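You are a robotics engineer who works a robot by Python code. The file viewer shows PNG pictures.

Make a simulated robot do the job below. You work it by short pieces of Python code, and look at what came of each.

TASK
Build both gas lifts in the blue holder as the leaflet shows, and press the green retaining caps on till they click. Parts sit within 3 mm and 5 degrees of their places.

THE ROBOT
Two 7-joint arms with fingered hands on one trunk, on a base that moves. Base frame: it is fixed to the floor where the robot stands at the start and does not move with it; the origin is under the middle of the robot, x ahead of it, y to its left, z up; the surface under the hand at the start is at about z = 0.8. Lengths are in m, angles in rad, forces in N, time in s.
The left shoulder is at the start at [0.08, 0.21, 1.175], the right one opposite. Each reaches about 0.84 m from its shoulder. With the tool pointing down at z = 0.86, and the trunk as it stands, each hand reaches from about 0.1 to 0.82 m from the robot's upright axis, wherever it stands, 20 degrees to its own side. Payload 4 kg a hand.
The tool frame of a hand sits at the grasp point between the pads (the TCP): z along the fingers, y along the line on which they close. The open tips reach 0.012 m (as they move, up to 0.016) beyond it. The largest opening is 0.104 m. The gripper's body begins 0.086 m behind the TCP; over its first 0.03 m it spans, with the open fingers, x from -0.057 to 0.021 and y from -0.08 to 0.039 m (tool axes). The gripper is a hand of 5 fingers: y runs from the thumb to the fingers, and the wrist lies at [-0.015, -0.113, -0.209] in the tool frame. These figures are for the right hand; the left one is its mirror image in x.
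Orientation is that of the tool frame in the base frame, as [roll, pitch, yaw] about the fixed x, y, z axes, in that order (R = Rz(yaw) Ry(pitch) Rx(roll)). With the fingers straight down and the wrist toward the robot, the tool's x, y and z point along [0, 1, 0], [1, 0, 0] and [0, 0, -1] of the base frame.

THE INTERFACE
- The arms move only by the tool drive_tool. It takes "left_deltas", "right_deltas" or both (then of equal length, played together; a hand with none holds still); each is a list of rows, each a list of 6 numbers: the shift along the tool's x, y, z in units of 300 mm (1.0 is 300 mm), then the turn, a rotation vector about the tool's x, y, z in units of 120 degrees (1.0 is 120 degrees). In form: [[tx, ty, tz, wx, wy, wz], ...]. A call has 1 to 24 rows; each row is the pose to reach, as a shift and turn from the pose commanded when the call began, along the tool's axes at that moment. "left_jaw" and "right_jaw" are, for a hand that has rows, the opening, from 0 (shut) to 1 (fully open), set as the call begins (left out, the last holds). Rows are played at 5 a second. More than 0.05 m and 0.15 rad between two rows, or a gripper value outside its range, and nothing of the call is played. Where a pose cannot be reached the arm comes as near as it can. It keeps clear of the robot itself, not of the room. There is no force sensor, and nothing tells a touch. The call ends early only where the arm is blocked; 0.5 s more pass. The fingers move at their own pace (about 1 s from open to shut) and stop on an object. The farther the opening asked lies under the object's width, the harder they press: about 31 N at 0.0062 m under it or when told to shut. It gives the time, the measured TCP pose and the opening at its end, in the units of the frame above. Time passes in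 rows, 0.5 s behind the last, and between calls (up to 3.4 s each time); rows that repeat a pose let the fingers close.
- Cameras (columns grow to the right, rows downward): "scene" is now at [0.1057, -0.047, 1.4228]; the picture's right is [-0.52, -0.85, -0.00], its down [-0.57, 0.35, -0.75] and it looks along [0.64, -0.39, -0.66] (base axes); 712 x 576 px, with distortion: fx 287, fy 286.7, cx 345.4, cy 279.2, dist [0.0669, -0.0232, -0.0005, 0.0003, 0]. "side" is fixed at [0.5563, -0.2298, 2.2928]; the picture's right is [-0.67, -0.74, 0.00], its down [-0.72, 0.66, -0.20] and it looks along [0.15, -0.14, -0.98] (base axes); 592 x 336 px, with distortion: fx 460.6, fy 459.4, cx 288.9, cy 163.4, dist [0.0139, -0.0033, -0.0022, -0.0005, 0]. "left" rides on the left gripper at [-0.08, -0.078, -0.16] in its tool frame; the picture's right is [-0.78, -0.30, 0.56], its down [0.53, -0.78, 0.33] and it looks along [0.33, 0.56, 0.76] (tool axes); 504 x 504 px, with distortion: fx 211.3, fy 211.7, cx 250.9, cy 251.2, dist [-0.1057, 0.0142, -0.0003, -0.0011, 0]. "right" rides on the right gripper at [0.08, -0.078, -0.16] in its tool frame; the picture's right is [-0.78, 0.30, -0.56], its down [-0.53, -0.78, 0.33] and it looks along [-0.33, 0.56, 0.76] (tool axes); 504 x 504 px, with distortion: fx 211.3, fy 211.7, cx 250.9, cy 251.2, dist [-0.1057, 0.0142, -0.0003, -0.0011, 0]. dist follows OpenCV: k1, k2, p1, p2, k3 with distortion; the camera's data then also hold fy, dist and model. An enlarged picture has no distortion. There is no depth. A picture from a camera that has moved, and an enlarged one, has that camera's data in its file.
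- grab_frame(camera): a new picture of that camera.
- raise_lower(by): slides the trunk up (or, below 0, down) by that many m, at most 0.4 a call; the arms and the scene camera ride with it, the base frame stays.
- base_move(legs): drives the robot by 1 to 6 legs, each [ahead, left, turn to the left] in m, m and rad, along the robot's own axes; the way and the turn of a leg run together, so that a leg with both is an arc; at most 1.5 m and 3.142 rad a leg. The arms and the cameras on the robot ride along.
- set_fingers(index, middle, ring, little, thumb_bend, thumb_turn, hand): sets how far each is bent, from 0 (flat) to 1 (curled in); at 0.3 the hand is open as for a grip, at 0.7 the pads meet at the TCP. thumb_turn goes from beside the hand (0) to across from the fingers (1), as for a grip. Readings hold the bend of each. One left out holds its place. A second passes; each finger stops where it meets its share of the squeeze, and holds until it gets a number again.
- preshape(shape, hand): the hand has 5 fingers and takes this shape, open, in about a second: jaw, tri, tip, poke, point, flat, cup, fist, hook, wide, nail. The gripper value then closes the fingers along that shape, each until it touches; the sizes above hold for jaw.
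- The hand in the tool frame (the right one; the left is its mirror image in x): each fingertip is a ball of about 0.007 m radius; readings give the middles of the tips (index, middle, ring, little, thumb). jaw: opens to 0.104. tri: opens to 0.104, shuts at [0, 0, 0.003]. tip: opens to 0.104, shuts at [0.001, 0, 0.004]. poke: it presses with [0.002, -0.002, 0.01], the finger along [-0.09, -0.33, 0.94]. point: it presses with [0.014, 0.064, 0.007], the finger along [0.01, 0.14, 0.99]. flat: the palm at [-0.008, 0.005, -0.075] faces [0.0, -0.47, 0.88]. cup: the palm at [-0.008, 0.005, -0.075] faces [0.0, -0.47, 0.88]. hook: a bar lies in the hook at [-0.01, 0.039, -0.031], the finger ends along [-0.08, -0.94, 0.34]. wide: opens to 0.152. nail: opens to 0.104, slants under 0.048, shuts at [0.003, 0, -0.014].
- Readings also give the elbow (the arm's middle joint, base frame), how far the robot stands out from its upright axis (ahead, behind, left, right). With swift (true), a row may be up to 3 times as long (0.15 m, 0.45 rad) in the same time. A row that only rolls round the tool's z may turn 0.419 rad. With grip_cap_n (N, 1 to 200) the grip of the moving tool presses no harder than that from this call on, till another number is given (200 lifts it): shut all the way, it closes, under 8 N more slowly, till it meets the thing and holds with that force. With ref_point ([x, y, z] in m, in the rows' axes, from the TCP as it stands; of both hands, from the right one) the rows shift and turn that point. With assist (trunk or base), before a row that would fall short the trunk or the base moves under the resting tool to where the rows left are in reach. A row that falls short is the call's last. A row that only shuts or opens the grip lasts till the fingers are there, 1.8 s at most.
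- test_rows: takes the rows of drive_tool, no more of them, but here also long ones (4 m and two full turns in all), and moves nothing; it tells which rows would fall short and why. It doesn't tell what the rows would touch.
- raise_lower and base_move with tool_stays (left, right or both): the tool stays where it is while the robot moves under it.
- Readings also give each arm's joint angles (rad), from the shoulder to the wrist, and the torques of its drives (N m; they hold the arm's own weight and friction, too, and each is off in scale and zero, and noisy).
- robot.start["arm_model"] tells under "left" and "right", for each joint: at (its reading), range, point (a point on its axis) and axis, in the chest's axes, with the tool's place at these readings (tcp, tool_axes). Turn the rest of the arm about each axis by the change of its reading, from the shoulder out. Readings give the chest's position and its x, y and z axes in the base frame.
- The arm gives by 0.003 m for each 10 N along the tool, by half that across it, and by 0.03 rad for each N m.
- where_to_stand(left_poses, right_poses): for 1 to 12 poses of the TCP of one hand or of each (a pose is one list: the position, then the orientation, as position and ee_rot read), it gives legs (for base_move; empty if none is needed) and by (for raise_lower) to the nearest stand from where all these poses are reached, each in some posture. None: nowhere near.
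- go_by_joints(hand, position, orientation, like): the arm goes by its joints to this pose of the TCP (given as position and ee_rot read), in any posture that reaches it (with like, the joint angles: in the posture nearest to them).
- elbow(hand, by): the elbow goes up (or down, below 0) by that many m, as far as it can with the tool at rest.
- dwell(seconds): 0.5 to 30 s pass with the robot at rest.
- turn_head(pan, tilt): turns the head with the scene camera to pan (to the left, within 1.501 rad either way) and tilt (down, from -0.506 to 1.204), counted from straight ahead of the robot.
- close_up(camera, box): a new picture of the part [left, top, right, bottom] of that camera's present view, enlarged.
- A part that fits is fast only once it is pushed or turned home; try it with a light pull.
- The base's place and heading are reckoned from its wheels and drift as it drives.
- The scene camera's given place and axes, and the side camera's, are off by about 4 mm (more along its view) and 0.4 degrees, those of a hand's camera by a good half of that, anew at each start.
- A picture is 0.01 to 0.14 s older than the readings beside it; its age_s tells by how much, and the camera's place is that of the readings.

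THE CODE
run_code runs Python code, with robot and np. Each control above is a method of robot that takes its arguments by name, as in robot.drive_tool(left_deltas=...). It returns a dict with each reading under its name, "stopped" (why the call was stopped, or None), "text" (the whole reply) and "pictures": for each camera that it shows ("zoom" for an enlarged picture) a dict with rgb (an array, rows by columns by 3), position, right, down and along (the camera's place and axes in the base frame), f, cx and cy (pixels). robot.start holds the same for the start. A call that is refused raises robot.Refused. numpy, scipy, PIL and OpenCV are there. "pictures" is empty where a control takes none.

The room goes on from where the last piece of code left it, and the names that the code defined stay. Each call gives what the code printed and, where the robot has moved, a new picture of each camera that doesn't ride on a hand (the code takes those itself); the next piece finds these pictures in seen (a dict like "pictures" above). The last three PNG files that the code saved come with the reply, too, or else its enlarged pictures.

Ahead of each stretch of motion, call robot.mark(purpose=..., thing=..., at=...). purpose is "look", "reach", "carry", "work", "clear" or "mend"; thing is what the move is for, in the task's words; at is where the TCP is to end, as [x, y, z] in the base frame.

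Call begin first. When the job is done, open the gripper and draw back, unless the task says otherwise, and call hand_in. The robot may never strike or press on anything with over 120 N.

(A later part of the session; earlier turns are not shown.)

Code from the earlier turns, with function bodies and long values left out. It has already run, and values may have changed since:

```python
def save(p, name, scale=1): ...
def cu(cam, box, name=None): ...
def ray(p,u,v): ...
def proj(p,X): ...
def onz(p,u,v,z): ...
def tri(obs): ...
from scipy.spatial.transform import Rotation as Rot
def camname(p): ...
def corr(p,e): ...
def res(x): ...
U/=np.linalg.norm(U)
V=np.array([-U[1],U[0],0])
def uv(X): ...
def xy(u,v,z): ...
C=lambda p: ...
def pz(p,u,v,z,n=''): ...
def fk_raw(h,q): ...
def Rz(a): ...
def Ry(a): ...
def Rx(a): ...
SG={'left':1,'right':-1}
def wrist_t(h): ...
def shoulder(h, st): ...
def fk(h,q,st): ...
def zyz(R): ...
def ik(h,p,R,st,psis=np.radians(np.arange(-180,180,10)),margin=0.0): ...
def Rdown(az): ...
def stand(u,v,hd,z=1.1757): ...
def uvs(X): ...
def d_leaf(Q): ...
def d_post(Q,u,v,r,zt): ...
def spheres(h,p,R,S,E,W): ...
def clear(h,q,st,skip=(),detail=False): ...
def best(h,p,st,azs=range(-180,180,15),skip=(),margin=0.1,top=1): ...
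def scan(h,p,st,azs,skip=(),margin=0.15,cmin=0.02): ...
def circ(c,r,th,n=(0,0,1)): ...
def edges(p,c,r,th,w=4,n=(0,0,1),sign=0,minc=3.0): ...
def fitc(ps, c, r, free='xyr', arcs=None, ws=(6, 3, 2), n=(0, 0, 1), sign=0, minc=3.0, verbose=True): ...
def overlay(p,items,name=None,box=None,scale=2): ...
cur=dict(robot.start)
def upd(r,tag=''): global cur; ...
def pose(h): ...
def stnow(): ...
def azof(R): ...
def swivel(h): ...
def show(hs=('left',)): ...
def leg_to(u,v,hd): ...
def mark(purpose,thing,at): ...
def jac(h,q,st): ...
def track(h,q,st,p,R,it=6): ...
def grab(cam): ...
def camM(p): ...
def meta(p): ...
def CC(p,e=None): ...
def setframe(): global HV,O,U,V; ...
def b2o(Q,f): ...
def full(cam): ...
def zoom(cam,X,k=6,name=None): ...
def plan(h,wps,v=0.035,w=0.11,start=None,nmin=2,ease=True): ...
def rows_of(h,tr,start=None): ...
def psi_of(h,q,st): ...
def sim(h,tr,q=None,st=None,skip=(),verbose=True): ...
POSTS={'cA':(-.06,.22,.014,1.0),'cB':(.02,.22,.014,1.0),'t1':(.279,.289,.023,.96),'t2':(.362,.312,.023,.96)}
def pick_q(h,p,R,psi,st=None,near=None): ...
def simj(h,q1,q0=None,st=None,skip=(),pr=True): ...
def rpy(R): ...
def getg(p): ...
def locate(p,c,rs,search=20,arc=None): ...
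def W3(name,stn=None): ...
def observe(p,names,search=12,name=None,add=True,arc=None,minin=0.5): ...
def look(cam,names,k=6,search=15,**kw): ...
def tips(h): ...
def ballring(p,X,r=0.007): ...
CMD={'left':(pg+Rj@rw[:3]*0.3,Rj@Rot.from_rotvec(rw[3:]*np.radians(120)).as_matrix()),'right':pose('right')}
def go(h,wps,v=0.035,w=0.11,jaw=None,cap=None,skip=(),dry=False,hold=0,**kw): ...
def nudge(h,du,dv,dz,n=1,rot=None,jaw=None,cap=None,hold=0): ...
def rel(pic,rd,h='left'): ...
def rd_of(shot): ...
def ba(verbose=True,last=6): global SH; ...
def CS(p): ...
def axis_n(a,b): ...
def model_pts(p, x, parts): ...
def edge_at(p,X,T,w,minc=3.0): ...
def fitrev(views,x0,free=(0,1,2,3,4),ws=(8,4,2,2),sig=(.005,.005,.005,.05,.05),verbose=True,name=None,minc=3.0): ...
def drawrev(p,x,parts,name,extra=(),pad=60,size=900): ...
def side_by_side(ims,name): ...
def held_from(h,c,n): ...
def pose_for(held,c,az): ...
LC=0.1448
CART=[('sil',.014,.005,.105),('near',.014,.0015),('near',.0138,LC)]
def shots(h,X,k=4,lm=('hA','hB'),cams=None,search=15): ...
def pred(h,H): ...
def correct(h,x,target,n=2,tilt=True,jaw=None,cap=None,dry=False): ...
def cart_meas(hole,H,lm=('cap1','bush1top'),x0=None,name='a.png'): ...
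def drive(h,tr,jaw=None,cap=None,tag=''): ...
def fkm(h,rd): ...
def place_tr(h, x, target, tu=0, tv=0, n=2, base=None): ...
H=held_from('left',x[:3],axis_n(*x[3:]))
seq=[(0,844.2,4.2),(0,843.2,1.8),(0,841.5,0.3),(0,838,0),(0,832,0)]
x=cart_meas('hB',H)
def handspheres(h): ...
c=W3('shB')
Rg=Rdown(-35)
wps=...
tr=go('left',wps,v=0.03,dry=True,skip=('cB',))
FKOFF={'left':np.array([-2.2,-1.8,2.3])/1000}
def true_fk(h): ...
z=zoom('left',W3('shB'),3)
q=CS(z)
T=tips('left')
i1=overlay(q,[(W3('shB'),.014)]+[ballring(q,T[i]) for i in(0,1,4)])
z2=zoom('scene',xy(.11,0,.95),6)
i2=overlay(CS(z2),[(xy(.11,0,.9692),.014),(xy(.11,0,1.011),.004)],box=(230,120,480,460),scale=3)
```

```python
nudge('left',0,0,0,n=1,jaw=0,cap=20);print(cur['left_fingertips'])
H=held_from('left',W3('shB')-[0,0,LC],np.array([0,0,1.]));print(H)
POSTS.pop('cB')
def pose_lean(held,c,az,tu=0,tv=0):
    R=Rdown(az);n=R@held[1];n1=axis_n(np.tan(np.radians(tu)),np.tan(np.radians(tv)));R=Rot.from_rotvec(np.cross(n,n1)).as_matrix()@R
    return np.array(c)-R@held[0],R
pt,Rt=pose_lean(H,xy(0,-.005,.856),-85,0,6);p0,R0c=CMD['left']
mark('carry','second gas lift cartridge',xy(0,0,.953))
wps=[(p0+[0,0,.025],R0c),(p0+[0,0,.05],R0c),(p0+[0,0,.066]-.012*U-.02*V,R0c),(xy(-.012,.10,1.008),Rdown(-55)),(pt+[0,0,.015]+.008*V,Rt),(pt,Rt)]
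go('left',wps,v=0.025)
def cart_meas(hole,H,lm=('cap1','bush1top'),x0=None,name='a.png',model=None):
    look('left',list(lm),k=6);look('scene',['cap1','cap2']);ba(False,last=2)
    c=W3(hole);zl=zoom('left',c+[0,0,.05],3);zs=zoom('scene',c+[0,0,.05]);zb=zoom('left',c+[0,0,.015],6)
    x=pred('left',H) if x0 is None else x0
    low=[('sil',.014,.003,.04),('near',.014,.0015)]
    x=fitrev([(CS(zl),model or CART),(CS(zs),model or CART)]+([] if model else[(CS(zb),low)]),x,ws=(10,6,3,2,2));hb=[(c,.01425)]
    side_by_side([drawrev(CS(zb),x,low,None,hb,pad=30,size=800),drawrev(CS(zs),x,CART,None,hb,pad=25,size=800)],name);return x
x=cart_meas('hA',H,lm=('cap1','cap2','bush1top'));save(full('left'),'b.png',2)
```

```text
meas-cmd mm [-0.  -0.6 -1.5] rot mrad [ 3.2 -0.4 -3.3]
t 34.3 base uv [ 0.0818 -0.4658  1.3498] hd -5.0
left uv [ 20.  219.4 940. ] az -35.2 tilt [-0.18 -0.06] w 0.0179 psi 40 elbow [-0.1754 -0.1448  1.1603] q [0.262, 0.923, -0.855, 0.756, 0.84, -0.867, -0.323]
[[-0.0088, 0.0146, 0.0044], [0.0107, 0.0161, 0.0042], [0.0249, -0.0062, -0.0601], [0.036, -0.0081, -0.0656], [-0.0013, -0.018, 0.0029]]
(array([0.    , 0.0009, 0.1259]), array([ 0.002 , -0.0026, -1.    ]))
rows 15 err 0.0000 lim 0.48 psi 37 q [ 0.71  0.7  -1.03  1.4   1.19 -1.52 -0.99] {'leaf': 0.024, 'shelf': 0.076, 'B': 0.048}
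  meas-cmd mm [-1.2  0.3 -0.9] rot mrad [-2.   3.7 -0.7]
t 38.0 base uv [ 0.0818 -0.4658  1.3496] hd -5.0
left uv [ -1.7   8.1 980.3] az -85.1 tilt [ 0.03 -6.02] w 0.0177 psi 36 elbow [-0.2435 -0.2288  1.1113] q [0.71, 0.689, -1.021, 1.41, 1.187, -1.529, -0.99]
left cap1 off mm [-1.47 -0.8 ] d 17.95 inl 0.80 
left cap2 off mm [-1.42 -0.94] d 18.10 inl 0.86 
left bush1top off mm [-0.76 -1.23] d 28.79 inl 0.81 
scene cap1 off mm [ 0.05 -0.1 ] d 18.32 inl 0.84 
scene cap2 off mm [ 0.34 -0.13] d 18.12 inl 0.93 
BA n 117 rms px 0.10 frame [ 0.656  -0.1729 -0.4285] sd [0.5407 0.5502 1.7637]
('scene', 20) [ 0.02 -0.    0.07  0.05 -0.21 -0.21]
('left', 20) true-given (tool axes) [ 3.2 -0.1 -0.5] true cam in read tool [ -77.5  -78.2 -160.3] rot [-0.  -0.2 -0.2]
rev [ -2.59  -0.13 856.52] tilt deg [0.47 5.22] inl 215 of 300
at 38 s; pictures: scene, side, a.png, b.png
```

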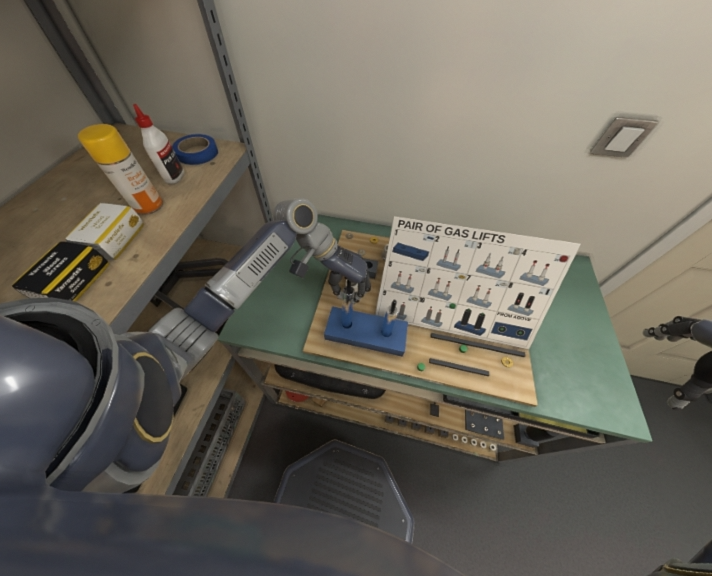

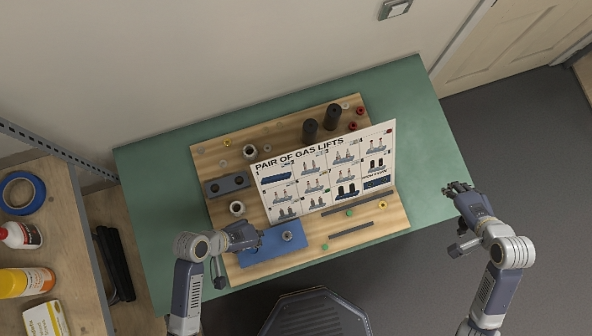

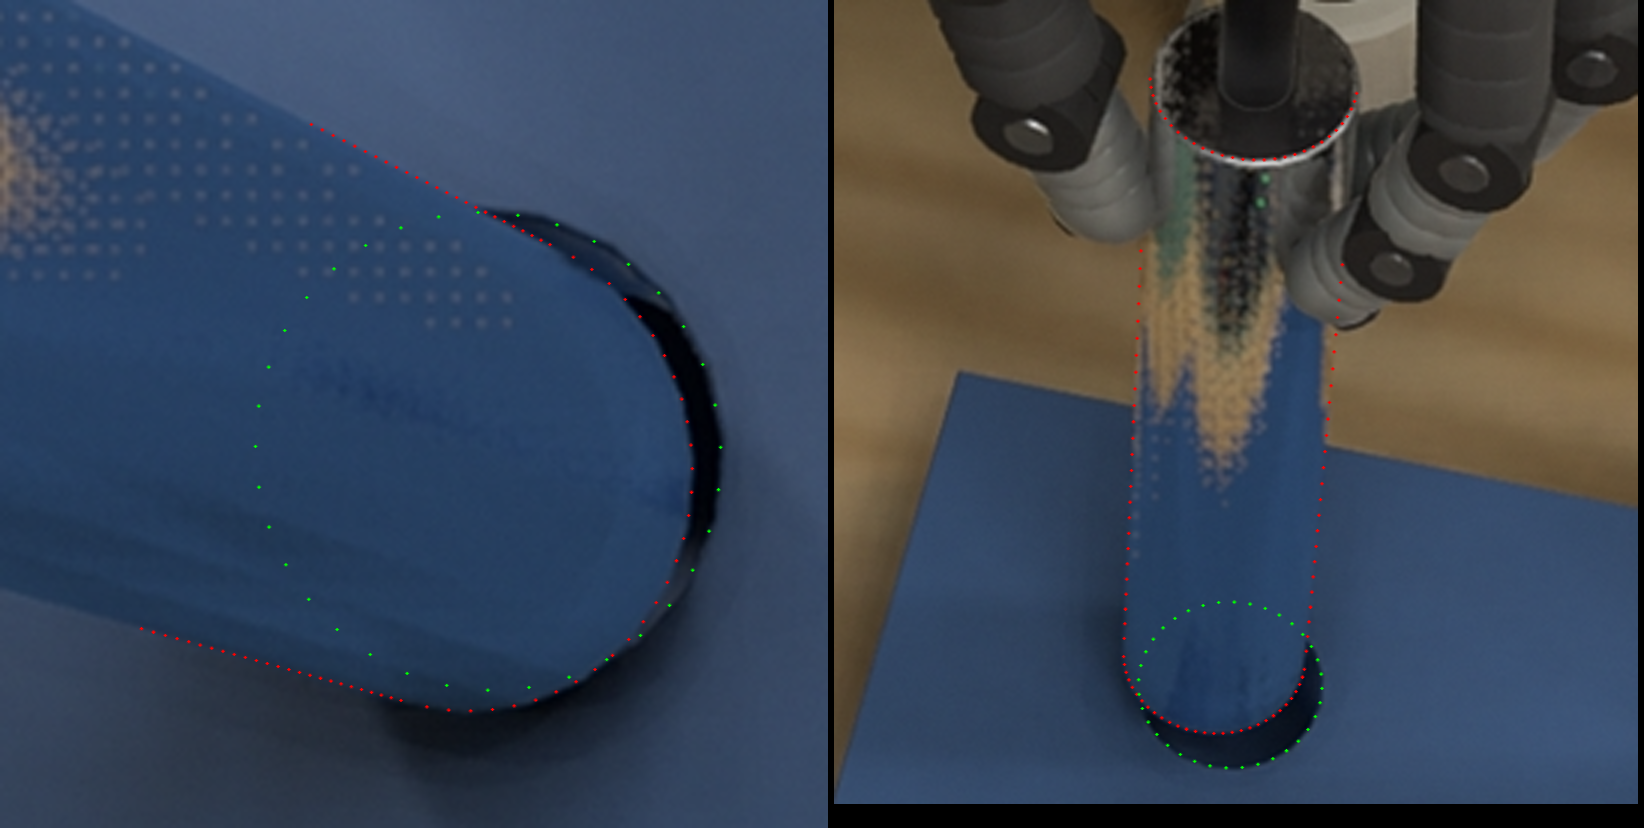

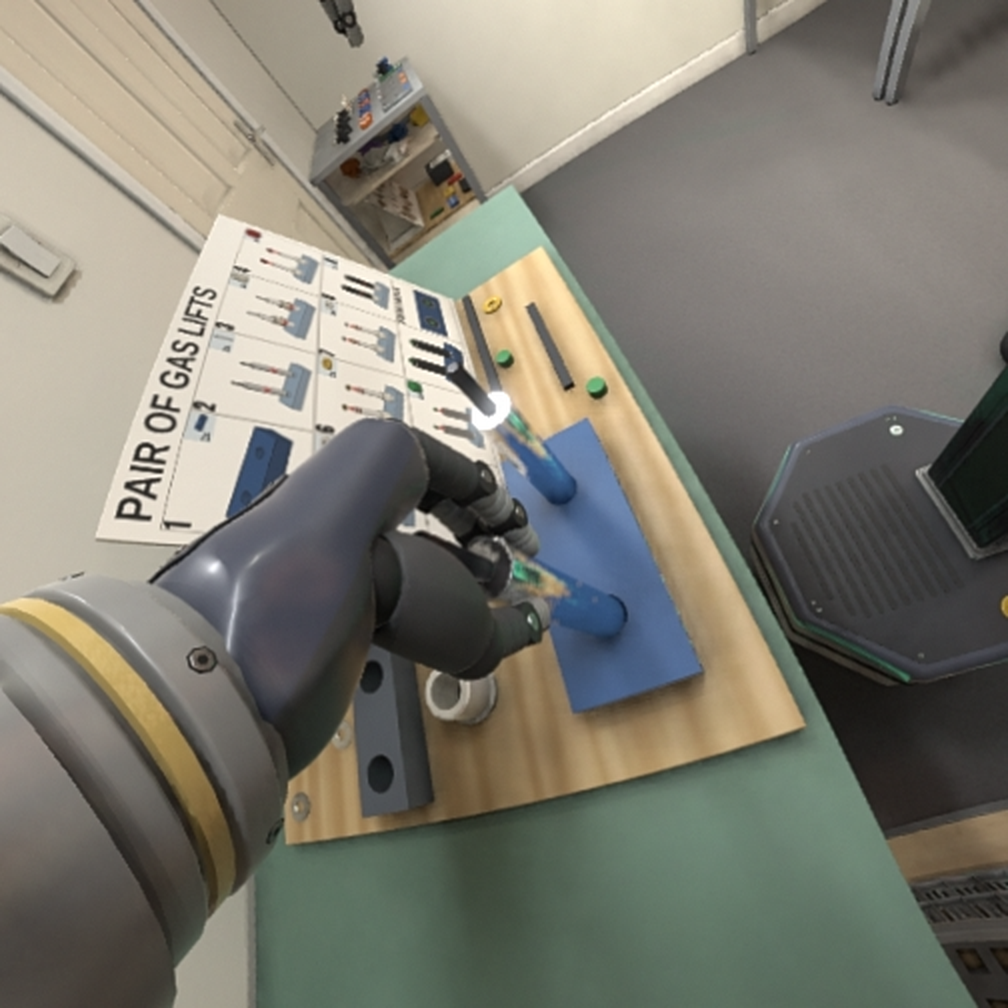

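```python
H=held_from('left',x[:3],axis_n(*x[3:]))
seq=[(-2,853.0,6.2),(-2.6,850.0,7),(-.8,849.3,7),(0.8,848.8,7),(0.8,847.2,6.2),(0.7,845.6,5.2)]
tr=[place_tr('left',x,xy(-.0004,v_/1000,z_/1000),0,t_,1)[0] for v_,z_,t_ in seq]
drive('left',tr);show();print(cur['left_joint torques'],cur['left_fingertips'])
x=cart_meas('hA',H,lm=('cap1','cap2','bush1top'))
```

```text
meas-cmd mm [-0.  -1.6 -1.1] rot mrad [-0.5  4.7  2.3]
t 39.6 base uv [ 0.0818 -0.4658  1.3496] hd -5.0
left uv [  0.7   7.  969.2] az -84.9 tilt [ 0.46 -6.1 ] w 0.0154 psi 35 elbow [-0.2378 -0.2352  1.11  ] q [0.709, 0.672, -1.023, 1.388, 1.18, -1.508, -1.018]
[-0.07, 10.6, 4.68, 5.12, 0.86, 0.21, 0.13] [[-0.0078, 0.0098, 0.0027], [0.0082, 0.0158, 0.0048], [0.0262, -0.0049, -0.0655], [0.0357, -0.0057, -0.0705], [0.0014, -0.0166, 0.0024]]
left cap1 off mm [ 0.5  -0.15] d 17.96 inl 0.81 
left cap2 off mm [ 0.64 -0.23] d 18.13 inl 0.84 
left bush1top off mm [ 1.15 -0.24] d 28.81 inl 1.00 
scene cap1 off mm [-0.04  0.07] d 18.33 inl 0.83 
scene cap2 off mm [0.18 0.03] d 18.14 inl 0.92 
BA n 122 rms px 0.10 frame [ 0.6559 -0.1729 -0.4285] sd [0.5331 0.5407 1.7395]
('left', 21) true-given (tool axes) [ 2.8 -1.7 -0.3] true cam in read tool [ -76.2  -78.6 -160.8] rot [-0.3  0.1 -0.7]
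('scene', 21) [ 0.02  0.03  0.04 -0.08 -0.12 -0.17]
rev [ -0.22  -0.37 845.03] tilt deg [0.16 6.36] inl 183 of 300
at 40 s; pictures: scene, side, a.png
```

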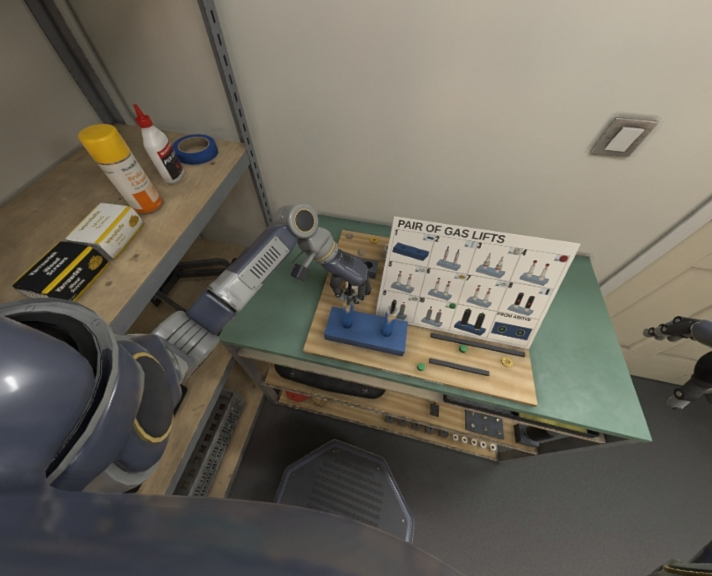

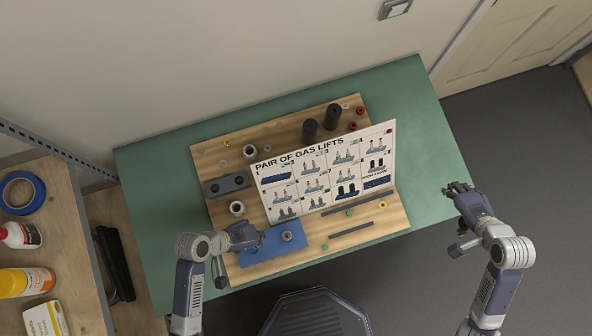

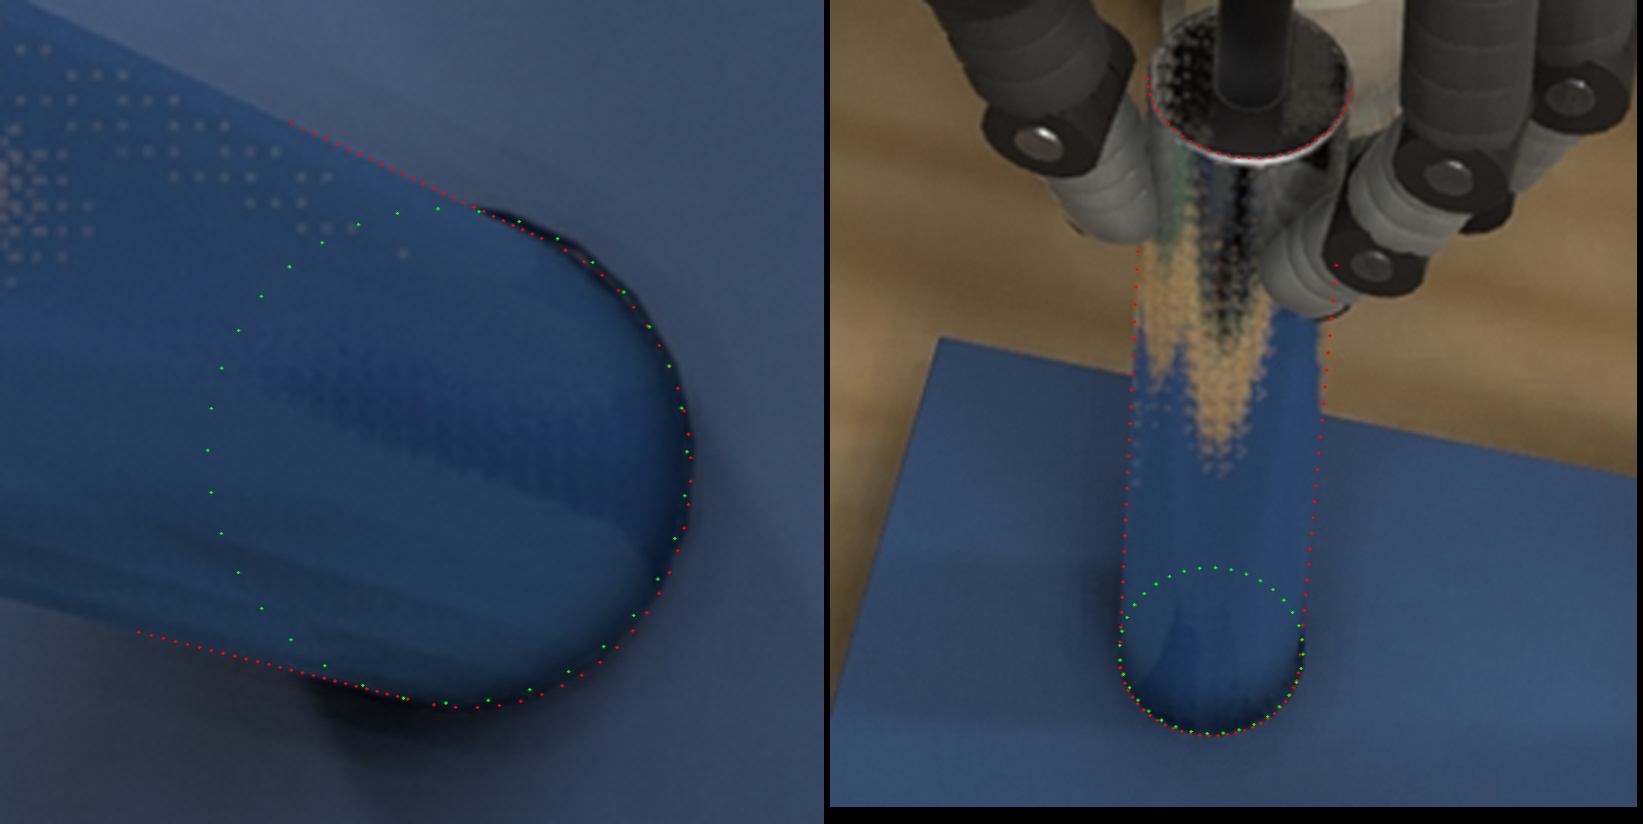

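```python
seq=[(844.2,4.2),(843.2,1.8),(841.5,0.4),(837,0.2),(830,0.2),(825,0.2)]
tr=[place_tr('left',x,xy(0,0,z_/1000),0,t_,1)[0] for z_,t_ in seq]
drive('left',tr);show();print(cur['left_joint torques'],cur['left_fingertips'])
zs=zoom('scene',xy(0,0,.95));q=CS(zs);cA,_=fitc([q],xy(0,0,.9695),.014,'xy',arcs=[[(185,355)]]);overlay(q,[(xy(0,0,.9692),.014)],'a.png',box=(230,150,480,460),scale=3)
POSTS['A']=(0,0,.005,1.012)
c=W3('bush1top');Rg=Rdown(-80);p0,R0c=CMD['left']
wps=[(p0+[0,0,.002],R0c),(p0+[0,0,.04],R0c),(xy(0,0.012,1.036),Rdown(-84)),(xy(-.015,.09,1.02),Rg),(np.r_[c[:2],.93],Rg),(np.r_[c[:2],.88],Rg),(np.r_[c[:2],.846],Rg)]
tr=go('left',wps,v=0.03,dry=True);print(np.round(uvs(np.array([t[0] for t in tr])),3))
```

```text
meas-cmd mm [-0.7  0.3 -0.8] rot mrad [-0.4  2.7  2.7]
t 41.4 base uv [ 0.0818 -0.4657  1.3496] hd -5.0
left uv [ -0.1  -4.1 949.7] az -84.9 tilt [0.54 0.11] w 0.0151 psi 31 elbow [-0.2305 -0.2733  1.0875] q [0.817, 0.541, -1.077, 1.499, 1.061, -1.445, -1.094]
[-0.03, 8.02, 4.13, 5.19, 0.71, 0.34, 0.04] [[-0.0076, 0.0105, 0.0033], [0.0091, 0.0152, 0.004], [0.0262, -0.0049, -0.0655], [0.0357, -0.0057, -0.0705], [-0.0011, -0.0178, 0.0021]]
fit [ -0.75   1.37 969.5 ] d=28.00 n [40] inl 26 mad 0.24
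rows 14 err 0.0000 lim 0.34 psi 41 q [ 0.25  0.91 -0.81  0.37  1.37 -1.09 -1.59] {'leaf': 0.025, 'shelf': 0.072, 'B': 0.048, 'A': 0.009}
[[ 0.001 -0.004  0.968]
 [ 0.001 -0.004  0.996]
 [ 0.     0.003  1.024]
 [-0.002  0.024  1.035]
 [-0.008  0.052  1.031]
 [-0.013  0.079  1.024]
 [-0.015  0.103  1.01 ]
 [-0.015  0.12   0.988]
 [-0.014  0.133  0.962]
 [-0.013  0.139  0.934]
 [-0.013  0.139  0.906]
 [-0.013  0.139  0.877]
 [-0.013  0.139  0.856]
 [-0.013  0.139  0.846]]
at 41 s; pictures: scene, side, a.png
```

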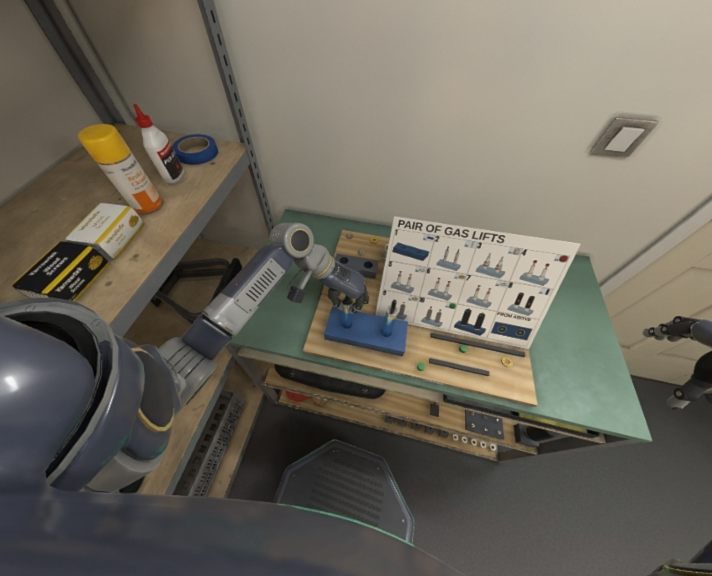

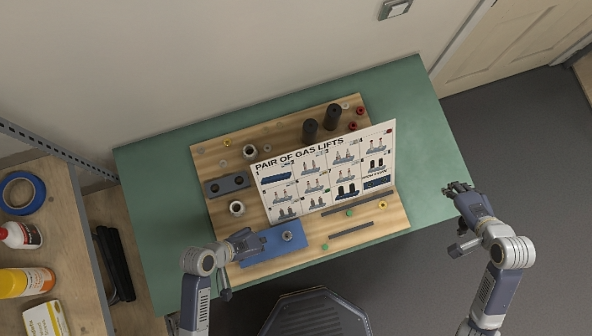

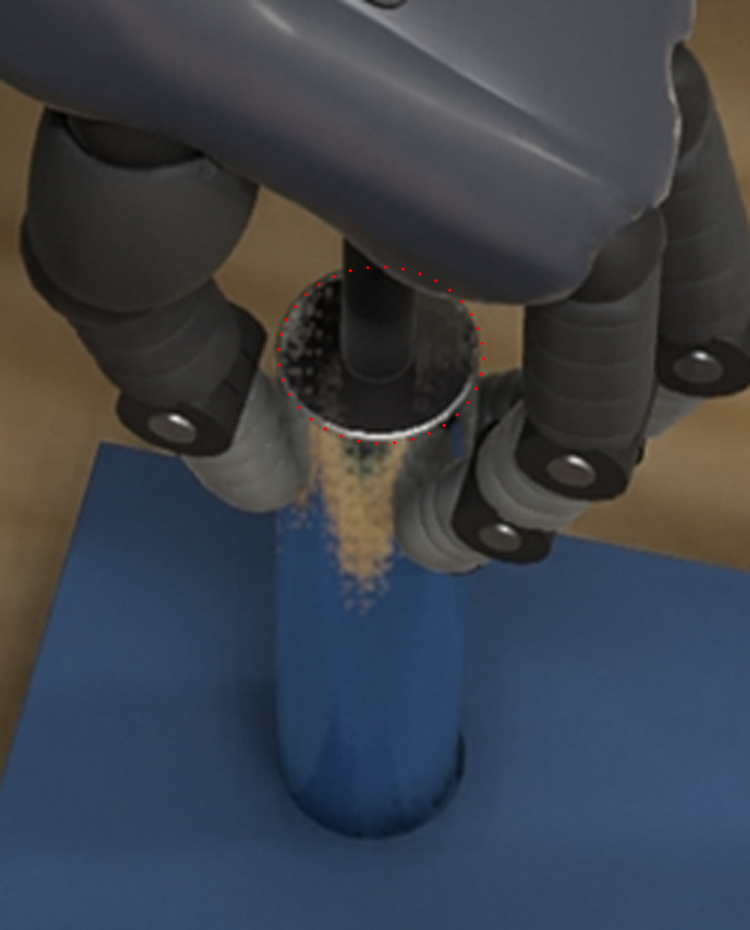

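```python
mark('clear','second gas lift cartridge',xy(0,0.02,1.035))
tr=[(p0+[0,0,.0005],R0c),(p0+[0,0,.003]+.001*V,R0c)]+tr
drive('left',tr[:6],jaw=0.66)
mark('reach','guide bushing',np.r_[c[:2],.846])
p1=CMD['left'];tr2=plan('left',wps[3:],0.03,start=p1);sim('left',tr2);drive('left',tr2);show()
z=zoom('left',W3('bush1top'),3);observe(z,['bush1top']);look('left',['w2','cap1'],k=6);ba(False,last=1)
q=CS(z);T=tips('left');i1=overlay(q,[(W3('bush1top'),.0144)]+[ballring(q,T[i]) for i in(0,1,4)])
z2=zoom('scene',xy(.055,0,.95),5);i2=overlay(CS(z2),[(xy(.11,0,.9692),.014),(xy(.11,0,1.011),.004),(xy(0,0,.9692),.014),(xy(0,0,1.011),.004)],box=(130,60,580,500),scale=2)
side_by_side([i1,i2],'a.png')
```

```text
meas-cmd mm [-0.   0.2 -0.6] rot mrad [-0.7 -3.9 -4.5]
rows 11 err 0.0000 lim 0.33 psi 41 q [ 0.25  0.91 -0.81  0.36  1.37 -1.09 -1.59] {'leaf': 0.025, 'shelf': 0.072, 'B': 0.073, 'A': 0.04}
  meas-cmd mm [ 0.  -1.2  2.2] rot mrad [ 4.2  2.  -5.1]
t 46.9 base uv [ 0.0818 -0.4657  1.3507] hd -5.0
left uv [-13.4 138.1 848.2] az -80.3 tilt [-0.17 -0.2 ] w 0.0687 psi 40 elbow [-0.1763 -0.152   1.154 ] q [0.271, 0.89, -0.789, 0.414, 1.33, -1.107, -1.567]
left bush1top off mm [-0.6   0.86] d 28.78 inl 0.94 
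left w2 off mm [-4.96 -5.31] d 12.67 inl 0.01 REJ
left cap1 off mm [-1.01  1.29] d 17.95 inl 0.79 
BA n 124 rms px 0.10 frame [ 0.6559 -0.173  -0.4286] sd [0.5275 0.5354 1.7109]
('left', 24) true-given (tool axes) [ 1.8 -0.5 -0.1] true cam in read tool [ -77.1  -78.9 -159.2] rot [ 0.4  0.2 -0. ]
at 47 s; pictures: scene, side, a.png
```

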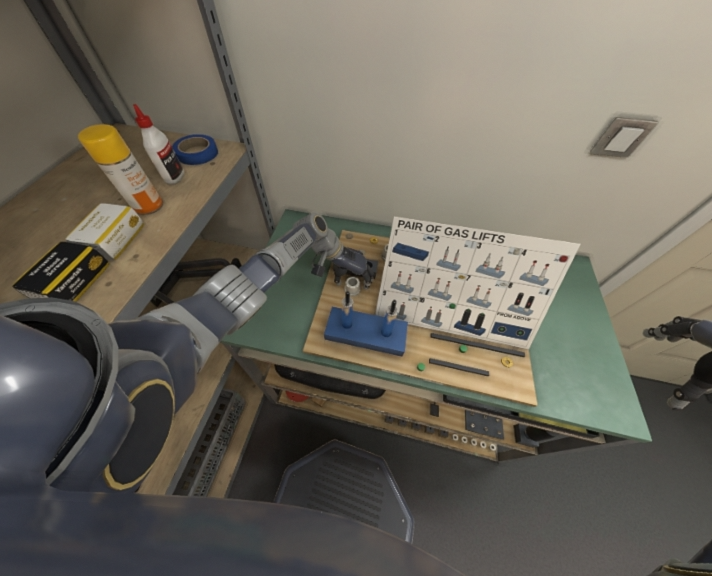

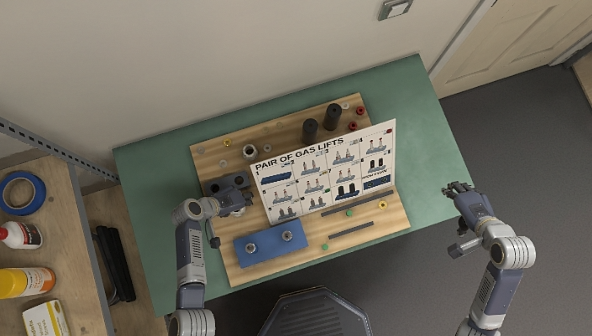

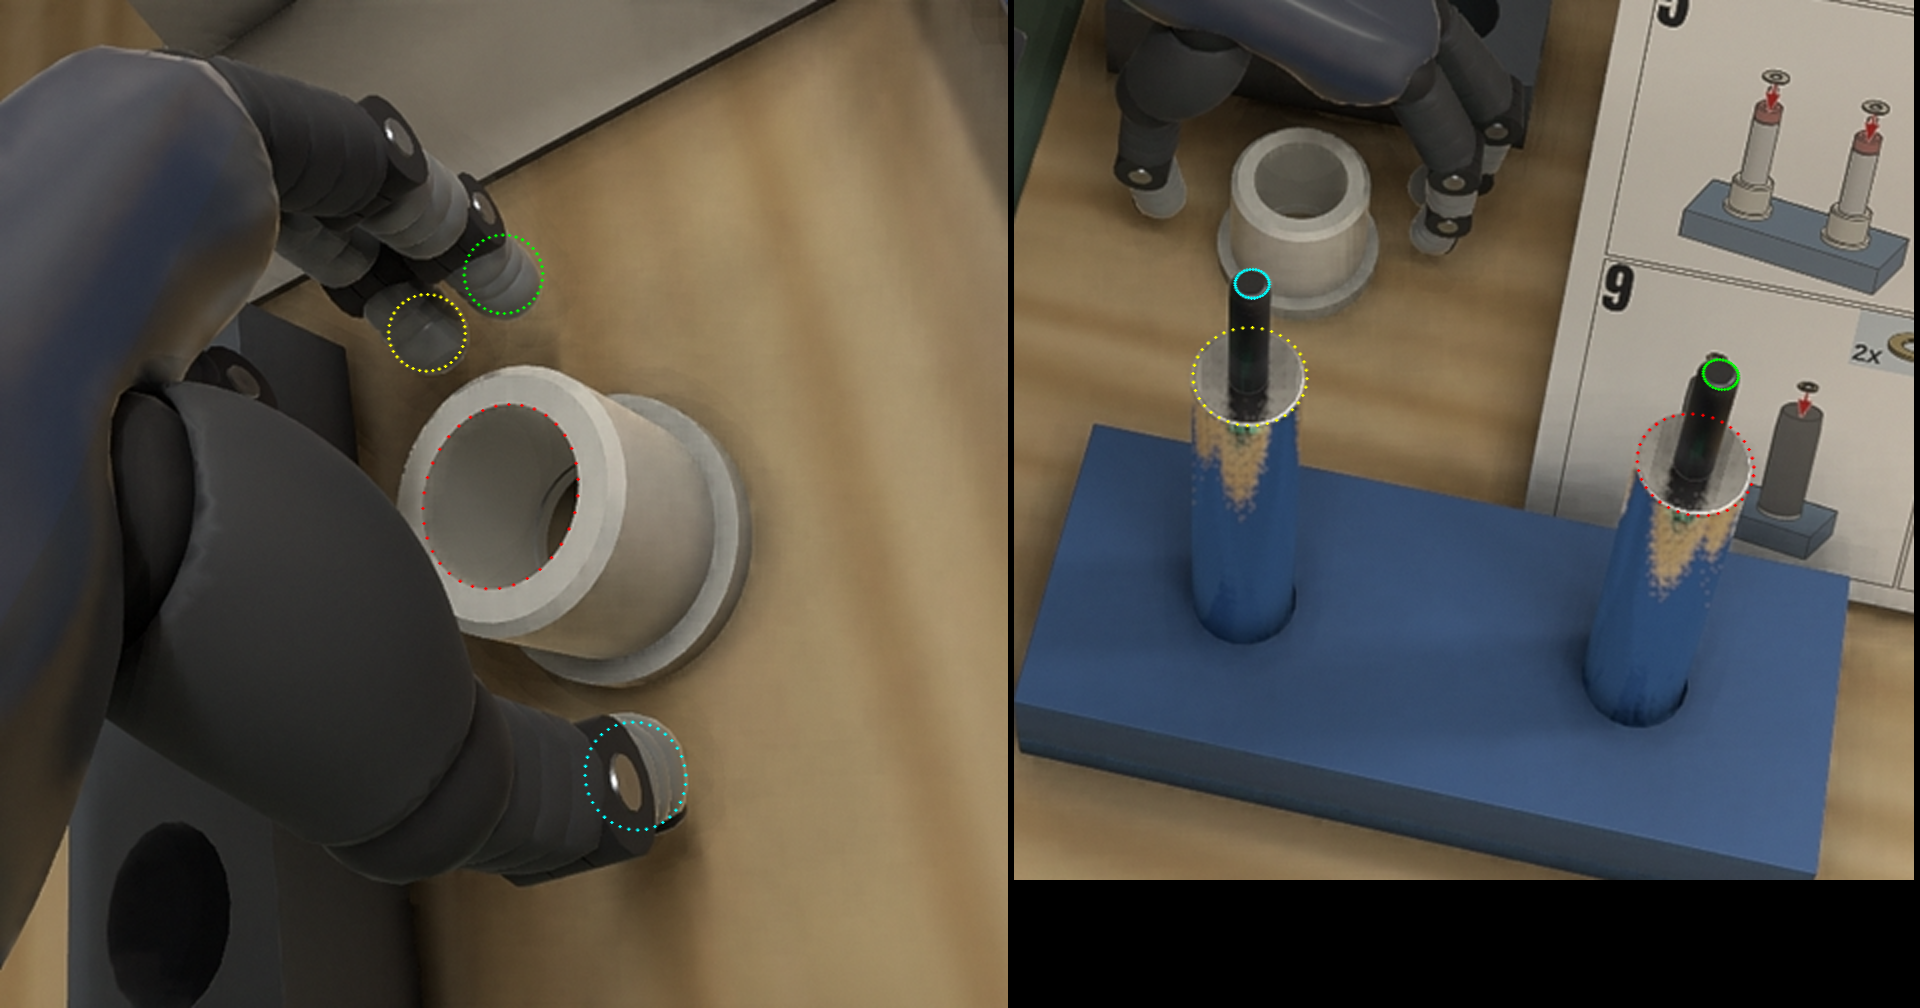

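```python
q=CS(z);c=W3('bush1top')
for r0,z0,arc in((.0185,0,None),(.0205,-.0025,None),(.0255,-.036,None),(.0255,-.04,None)):
    xx=fitrev([(q,[('near',r0,0)])],np.r_[c+[0,0,z0],0,0],free=(2,),ws=(4,2))
for r0 in(.02,.0205,.021):xx=fitrev([(q,[('sil',r0,-.03,-.005)])],np.r_[c,0,0],free=(0,1),ws=(3,2))
print(fitc([q],c,.0185,'r',ws=(4,2)))
BH=0.04
nudge('left',0,0,0,n=1,jaw=0,cap=12);print(cur['left_fingertips'])
H=held_from('left',c-[0,0,BH],np.array([0,0,1.]));print(H)
pt,Rt=pose_lean(H,xy(0,0,.976),-85);p0,R0c=CMD['left']
mark('carry','guide bushing',xy(0,0,.95))
wps=[(p0+[0,0,.04],R0c),(xy(-.012,.11,1.0),R0c),(xy(-.005,.05,1.058),Rt),(pt+[0,0,.05],Rt),(pt+[0,0,.03],Rt),(pt,Rt)]
tr=go('left',wps,v=0.028,dry=True);print(np.round(uvs(np.array([t[0]+t[1]@H[0] for t in tr])),3))
```

```text
rev [-13.44 139.36 852.52] tilt deg [0. 0.] inl 17 of 30
rev [-13.44 139.36 850.5 ] tilt deg [0. 0.] inl 19 of 30
rev [-13.44 139.36 820.23] tilt deg [0. 0.] inl 30 of 30
rev [-13.44 139.36 814.32] tilt deg [0. 0.] inl 20 of 30
rev [-12.98 137.98 854.26] tilt deg [0. 0.] inl 8 of 50
rev [-16.16 135.59 854.26] tilt deg [0. 0.] inl 51 of 50
rev [-14.7  137.63 854.26] tilt deg [0. 0.] inl 52 of 50
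fit [-13.44 139.36 854.26] d=38.77 n [67] inl 52 mad 0.14
(array([ 0.7883, -0.2187,  0.8543]), np.float64(0.019387161040517166))
  meas-cmd mm [-0.1 -1.   2.4] rot mrad [ 4.2  2.  -5.1]
t 48.6 base uv [ 0.0818 -0.4658  1.3507] hd -5.0
left uv [-13.6 138.3 848.4] az -80.3 tilt [-0.17 -0.2 ] w 0.0364 psi 40 elbow [-0.1763 -0.1521  1.154 ] q [0.271, 0.89, -0.791, 0.415, 1.328, -1.107, -1.567]
[[-0.0092, 0.0219, 0.0035], [0.0089, 0.0222, 0.003], [0.026, -0.0069, -0.0559], [0.0358, -0.0077, -0.0618], [-0.0003, -0.0314, 0.003]]
(array([0.0012, 0.0004, 0.0341]), array([-0.003 , -0.0036, -1.    ]))
rows 14 err 0.0000 lim 0.38 psi 32 q [ 0.75  0.64 -0.99  1.57  1.11 -1.56 -0.96] {'leaf': 0.025, 'shelf': 0.073, 'B': 0.056, 'A': 0.023}
[[-0.013  0.14   0.828]
 [-0.013  0.14   0.856]
 [-0.013  0.138  0.883]
 [-0.013  0.132  0.909]
 [-0.013  0.124  0.935]
 [-0.012  0.114  0.961]
 [-0.011  0.1    0.984]
 [-0.009  0.083  1.005]
 [-0.006  0.061  1.021]
 [-0.003  0.034  1.025]
 [-0.001  0.007  1.026]
 [ 0.     0.     1.006]
 [ 0.     0.     0.986]
 [ 0.     0.     0.976]]
at 49 s; pictures: scene, side
```

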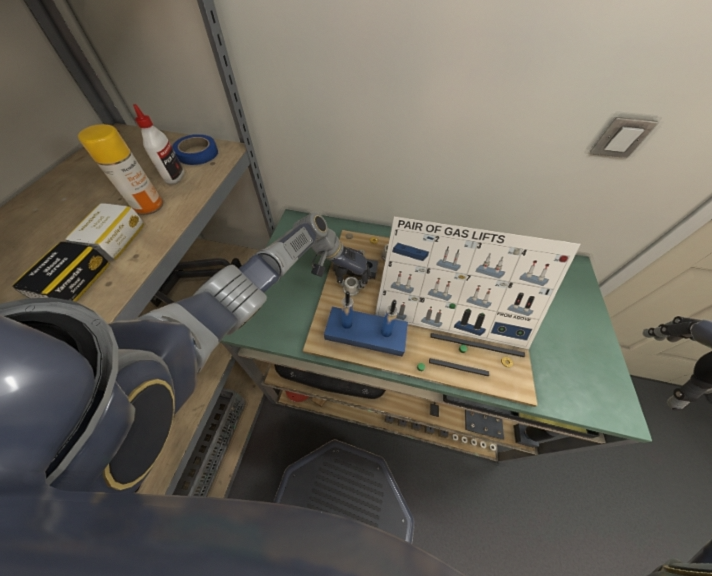

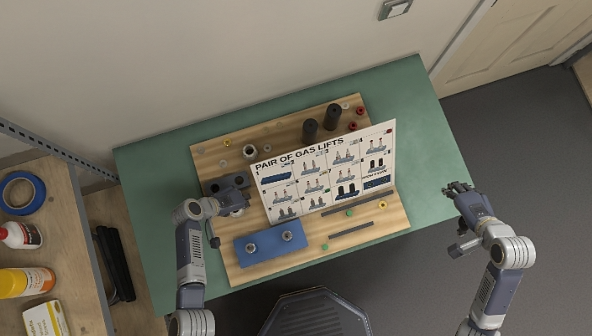

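```python
wps=[(p0+[0,0,.04],R0c),(xy(-.012,.11,1.0),R0c),(xy(-.005,.05,1.058),Rt),(pt+[0,0,.044],Rt)]
go('left',wps,v=0.03)
BUSH=[('all',.0144,.04),('near',.0194,.04),('sil',.0215,.008,.034,12),('near',.0255,0.0003),('near',.0255,.005)]
def lms(h,names,snames=('cap1','cap2')):
    if names:look(h,list(names),k=6)
    look('scene',list(snames));ba(False,last=2)
def part_meas(h,x0,model,k=3,extra=(),name='a.png',free=(0,1,2,3,4),ws=(16,10,6,3,2),sig=(.005,.005,.005,.05,.05),zc=0.0,pad=50):
    zl=zoom(h,x0[:3]+[0,0,zc],k);zs=zoom('scene',x0[:3]+[0,0,zc]);getg(zl);getg(zs)
    x=fitrev([(CS(zl),model),(CS(zs),model)],x0,ws=ws,free=free,sig=sig)
    side_by_side([drawrev(CS(zl),x,model,None,extra,pad=pad*1.4,size=850),drawrev(CS(zs),x,model,None,extra,pad=pad,size=850)],name);return x,zl,zs
def post(u,v=0):return [(xy(u,v,.9692),.014),(xy(u,v,1.011),.0033)]
lms('left',('cap1','cap2','w2'))
x,zl,zs=part_meas('left',pred('left',H),BUSH,extra=post(0),zc=0.01)
```

```text
rows 12 err 0.0000 lim 0.38 psi 34 q [ 0.72  0.73 -0.94  1.63  1.17 -1.63 -0.86] {'leaf': 0.025, 'shelf': 0.074, 'B': 0.069, 'A': 0.044}
  meas-cmd mm [ 0.6  1.3 -0.4] rot mrad [ 0.7  1.9 -1.7]
t 51.5 base uv [ 0.0818 -0.4658  1.3493] hd -5.0
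left uv [   0.4    0.2 1053.7] az -85.1 tilt [-0.18 -0.3 ] w 0.0336 psi 36 elbow [-0.2561 -0.2208  1.1249] q [0.738, 0.757, -0.988, 1.63, 1.204, -1.604, -0.846]
left cap1 off mm [-0.41 -0.75] d 18.00 inl 0.79 
left cap2 off mm [ 0.06 -0.66] d 18.02 inl 0.84 
left w2 off mm [-0.37 -0.21] d 11.49 inl 0.81 
scene cap1 off mm [ 0.03 -0.03] d 18.31 inl 0.86 
scene cap2 off mm [ 0.18 -0.09] d 18.13 inl 0.91 
BA n 129 rms px 0.10 frame [ 0.656  -0.1729 -0.4286] sd [0.5219 0.5283 1.6979]
('scene', 26) [ 0.01  0.    0.03  0.02 -0.14 -0.15]
('left', 26) true-given (tool axes) [ 3.2 -0.   0.5] true cam in read tool [ -76.1  -78.1 -159.7] rot [-0.4 -0.  -0.4]
rev [  -1.07    1.41 1019.1 ] tilt deg [-0.28  0.67] inl 242 of 348
at 51 s; pictures: scene, side, a.png
```

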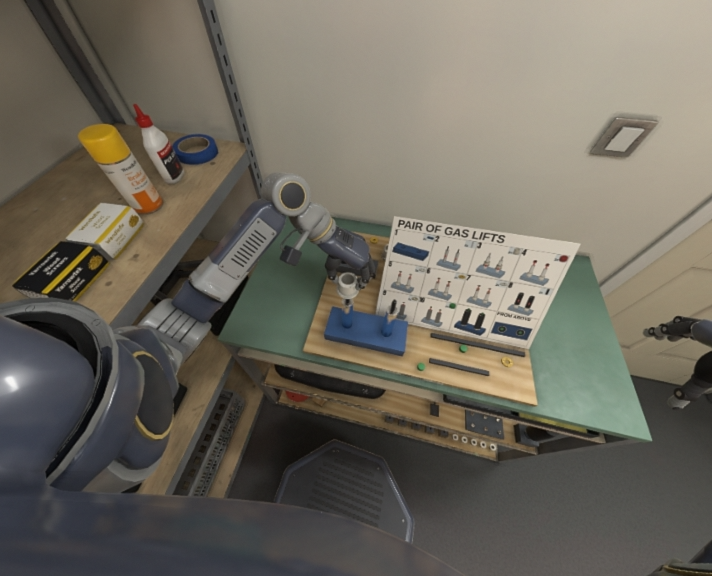

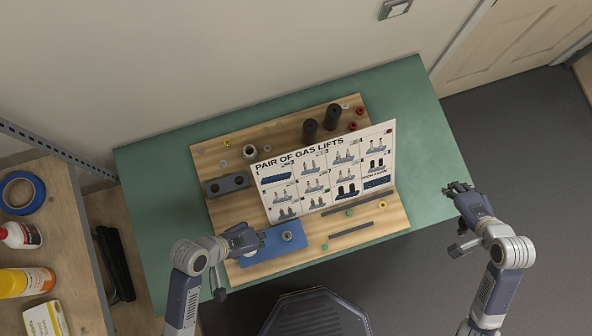

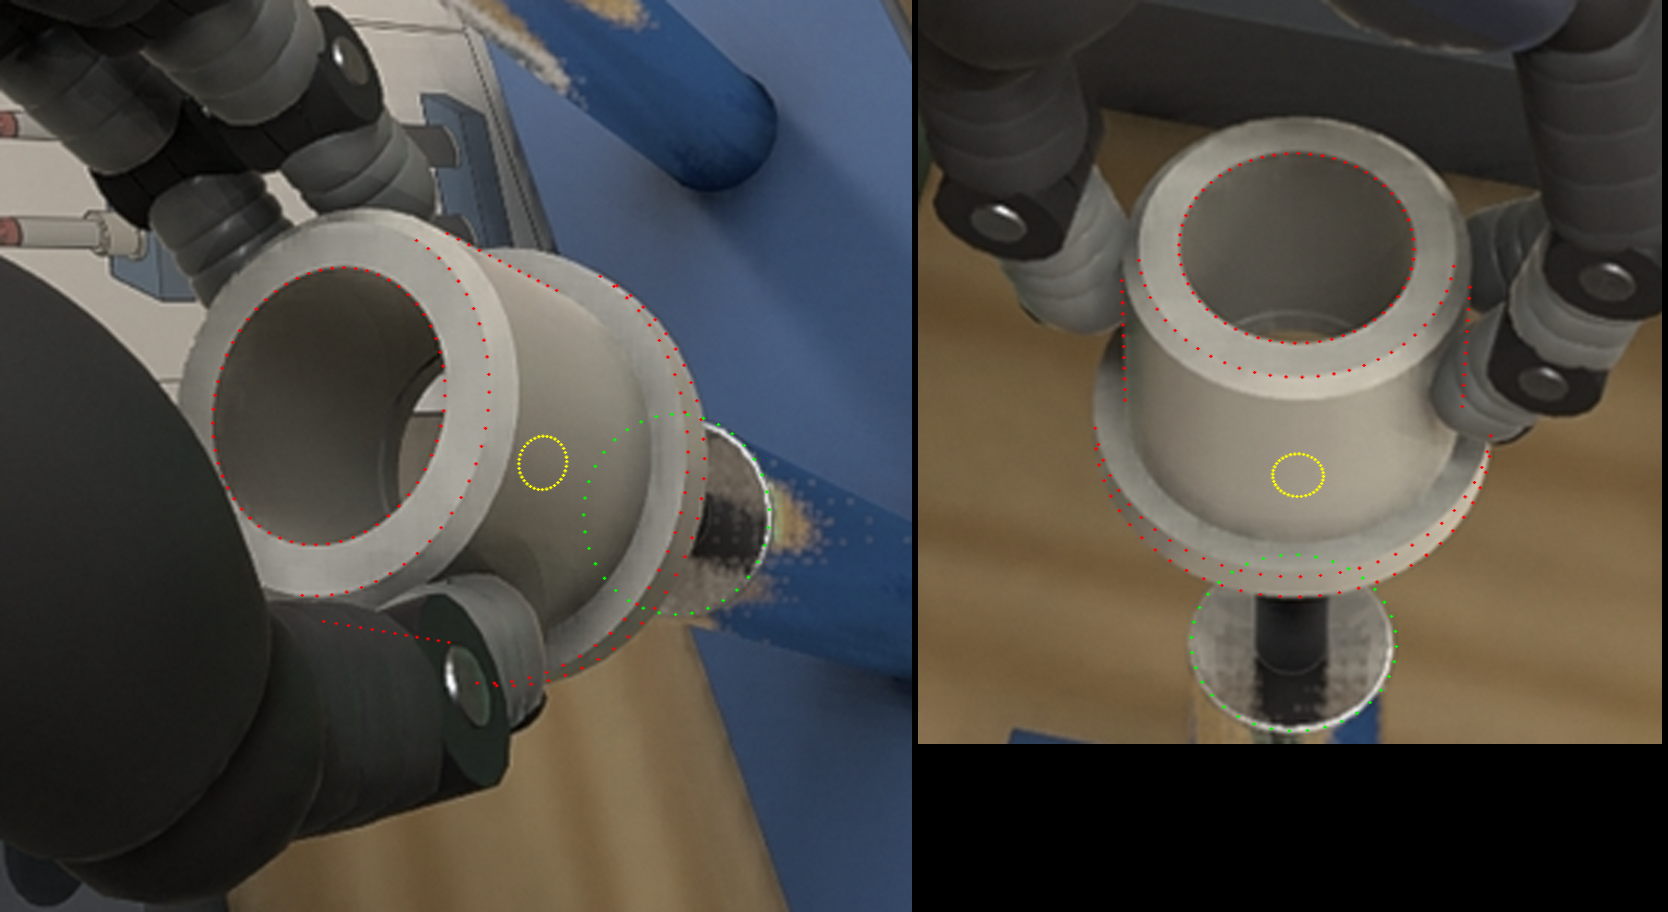

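```python
H=held_from('left',x[:3],axis_n(*x[3:]))
t1=place_tr('left',x,xy(0,0,.9725),0,0,1)[0]
go('left',[t1],v=0.02)
lms('left',('cap1','cap2','w2'))
x,zl,zs=part_meas('left',pred('left',H),BUSH,extra=post(0),zc=0.01,ws=(8,4,3,2))
```

```text
rows 4 err 0.0000 lim 0.42 psi 34 q [ 0.78  0.66 -1.05  1.59  1.12 -1.53 -0.95] {'shelf': 0.067, 'B': 0.054, 'A': 0.022}
  meas-cmd mm [0.8 2.2 0.4] rot mrad [-2.   2.9  0.3]
t 52.6 base uv [ 0.0818 -0.4658  1.3493] hd -5.0
left uv [   1.8   -0.8 1007.9] az -85.0 tilt [-0.3   0.38] w 0.0336 psi 34 elbow [-0.2451 -0.2425  1.1082] q [0.773, 0.651, -1.042, 1.592, 1.119, -1.531, -0.949]
left cap1 off mm [-0.26 -0.77] d 17.91 inl 0.79 
left cap2 off mm [-0.31 -0.84] d 17.93 inl 0.88 
left w2 off mm [ 0.   -1.56] d 11.24 inl 0.90 
scene cap1 off mm [-0.01 -0.01] d 18.32 inl 0.84 
scene cap2 off mm [ 0.12 -0.08] d 18.12 inl 0.92 
BA n 134 rms px 0.10 frame [ 0.6559 -0.1729 -0.4285] sd [0.5171 0.5227 1.686 ]
('scene', 27) [ 0.01  0.01  0.02 -0.   -0.1  -0.15]
('left', 27) true-given (tool axes) [ 3.2 -0.7 -0.3] true cam in read tool [ -77.9  -77.4 -158.8] rot [-0.4 -0.3  0.4]
rev [  0.15  -1.09 973.14] tilt deg [ 0.22 -0.12] inl 255 of 348
at 53 s; pictures: scene, side, a.png
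```

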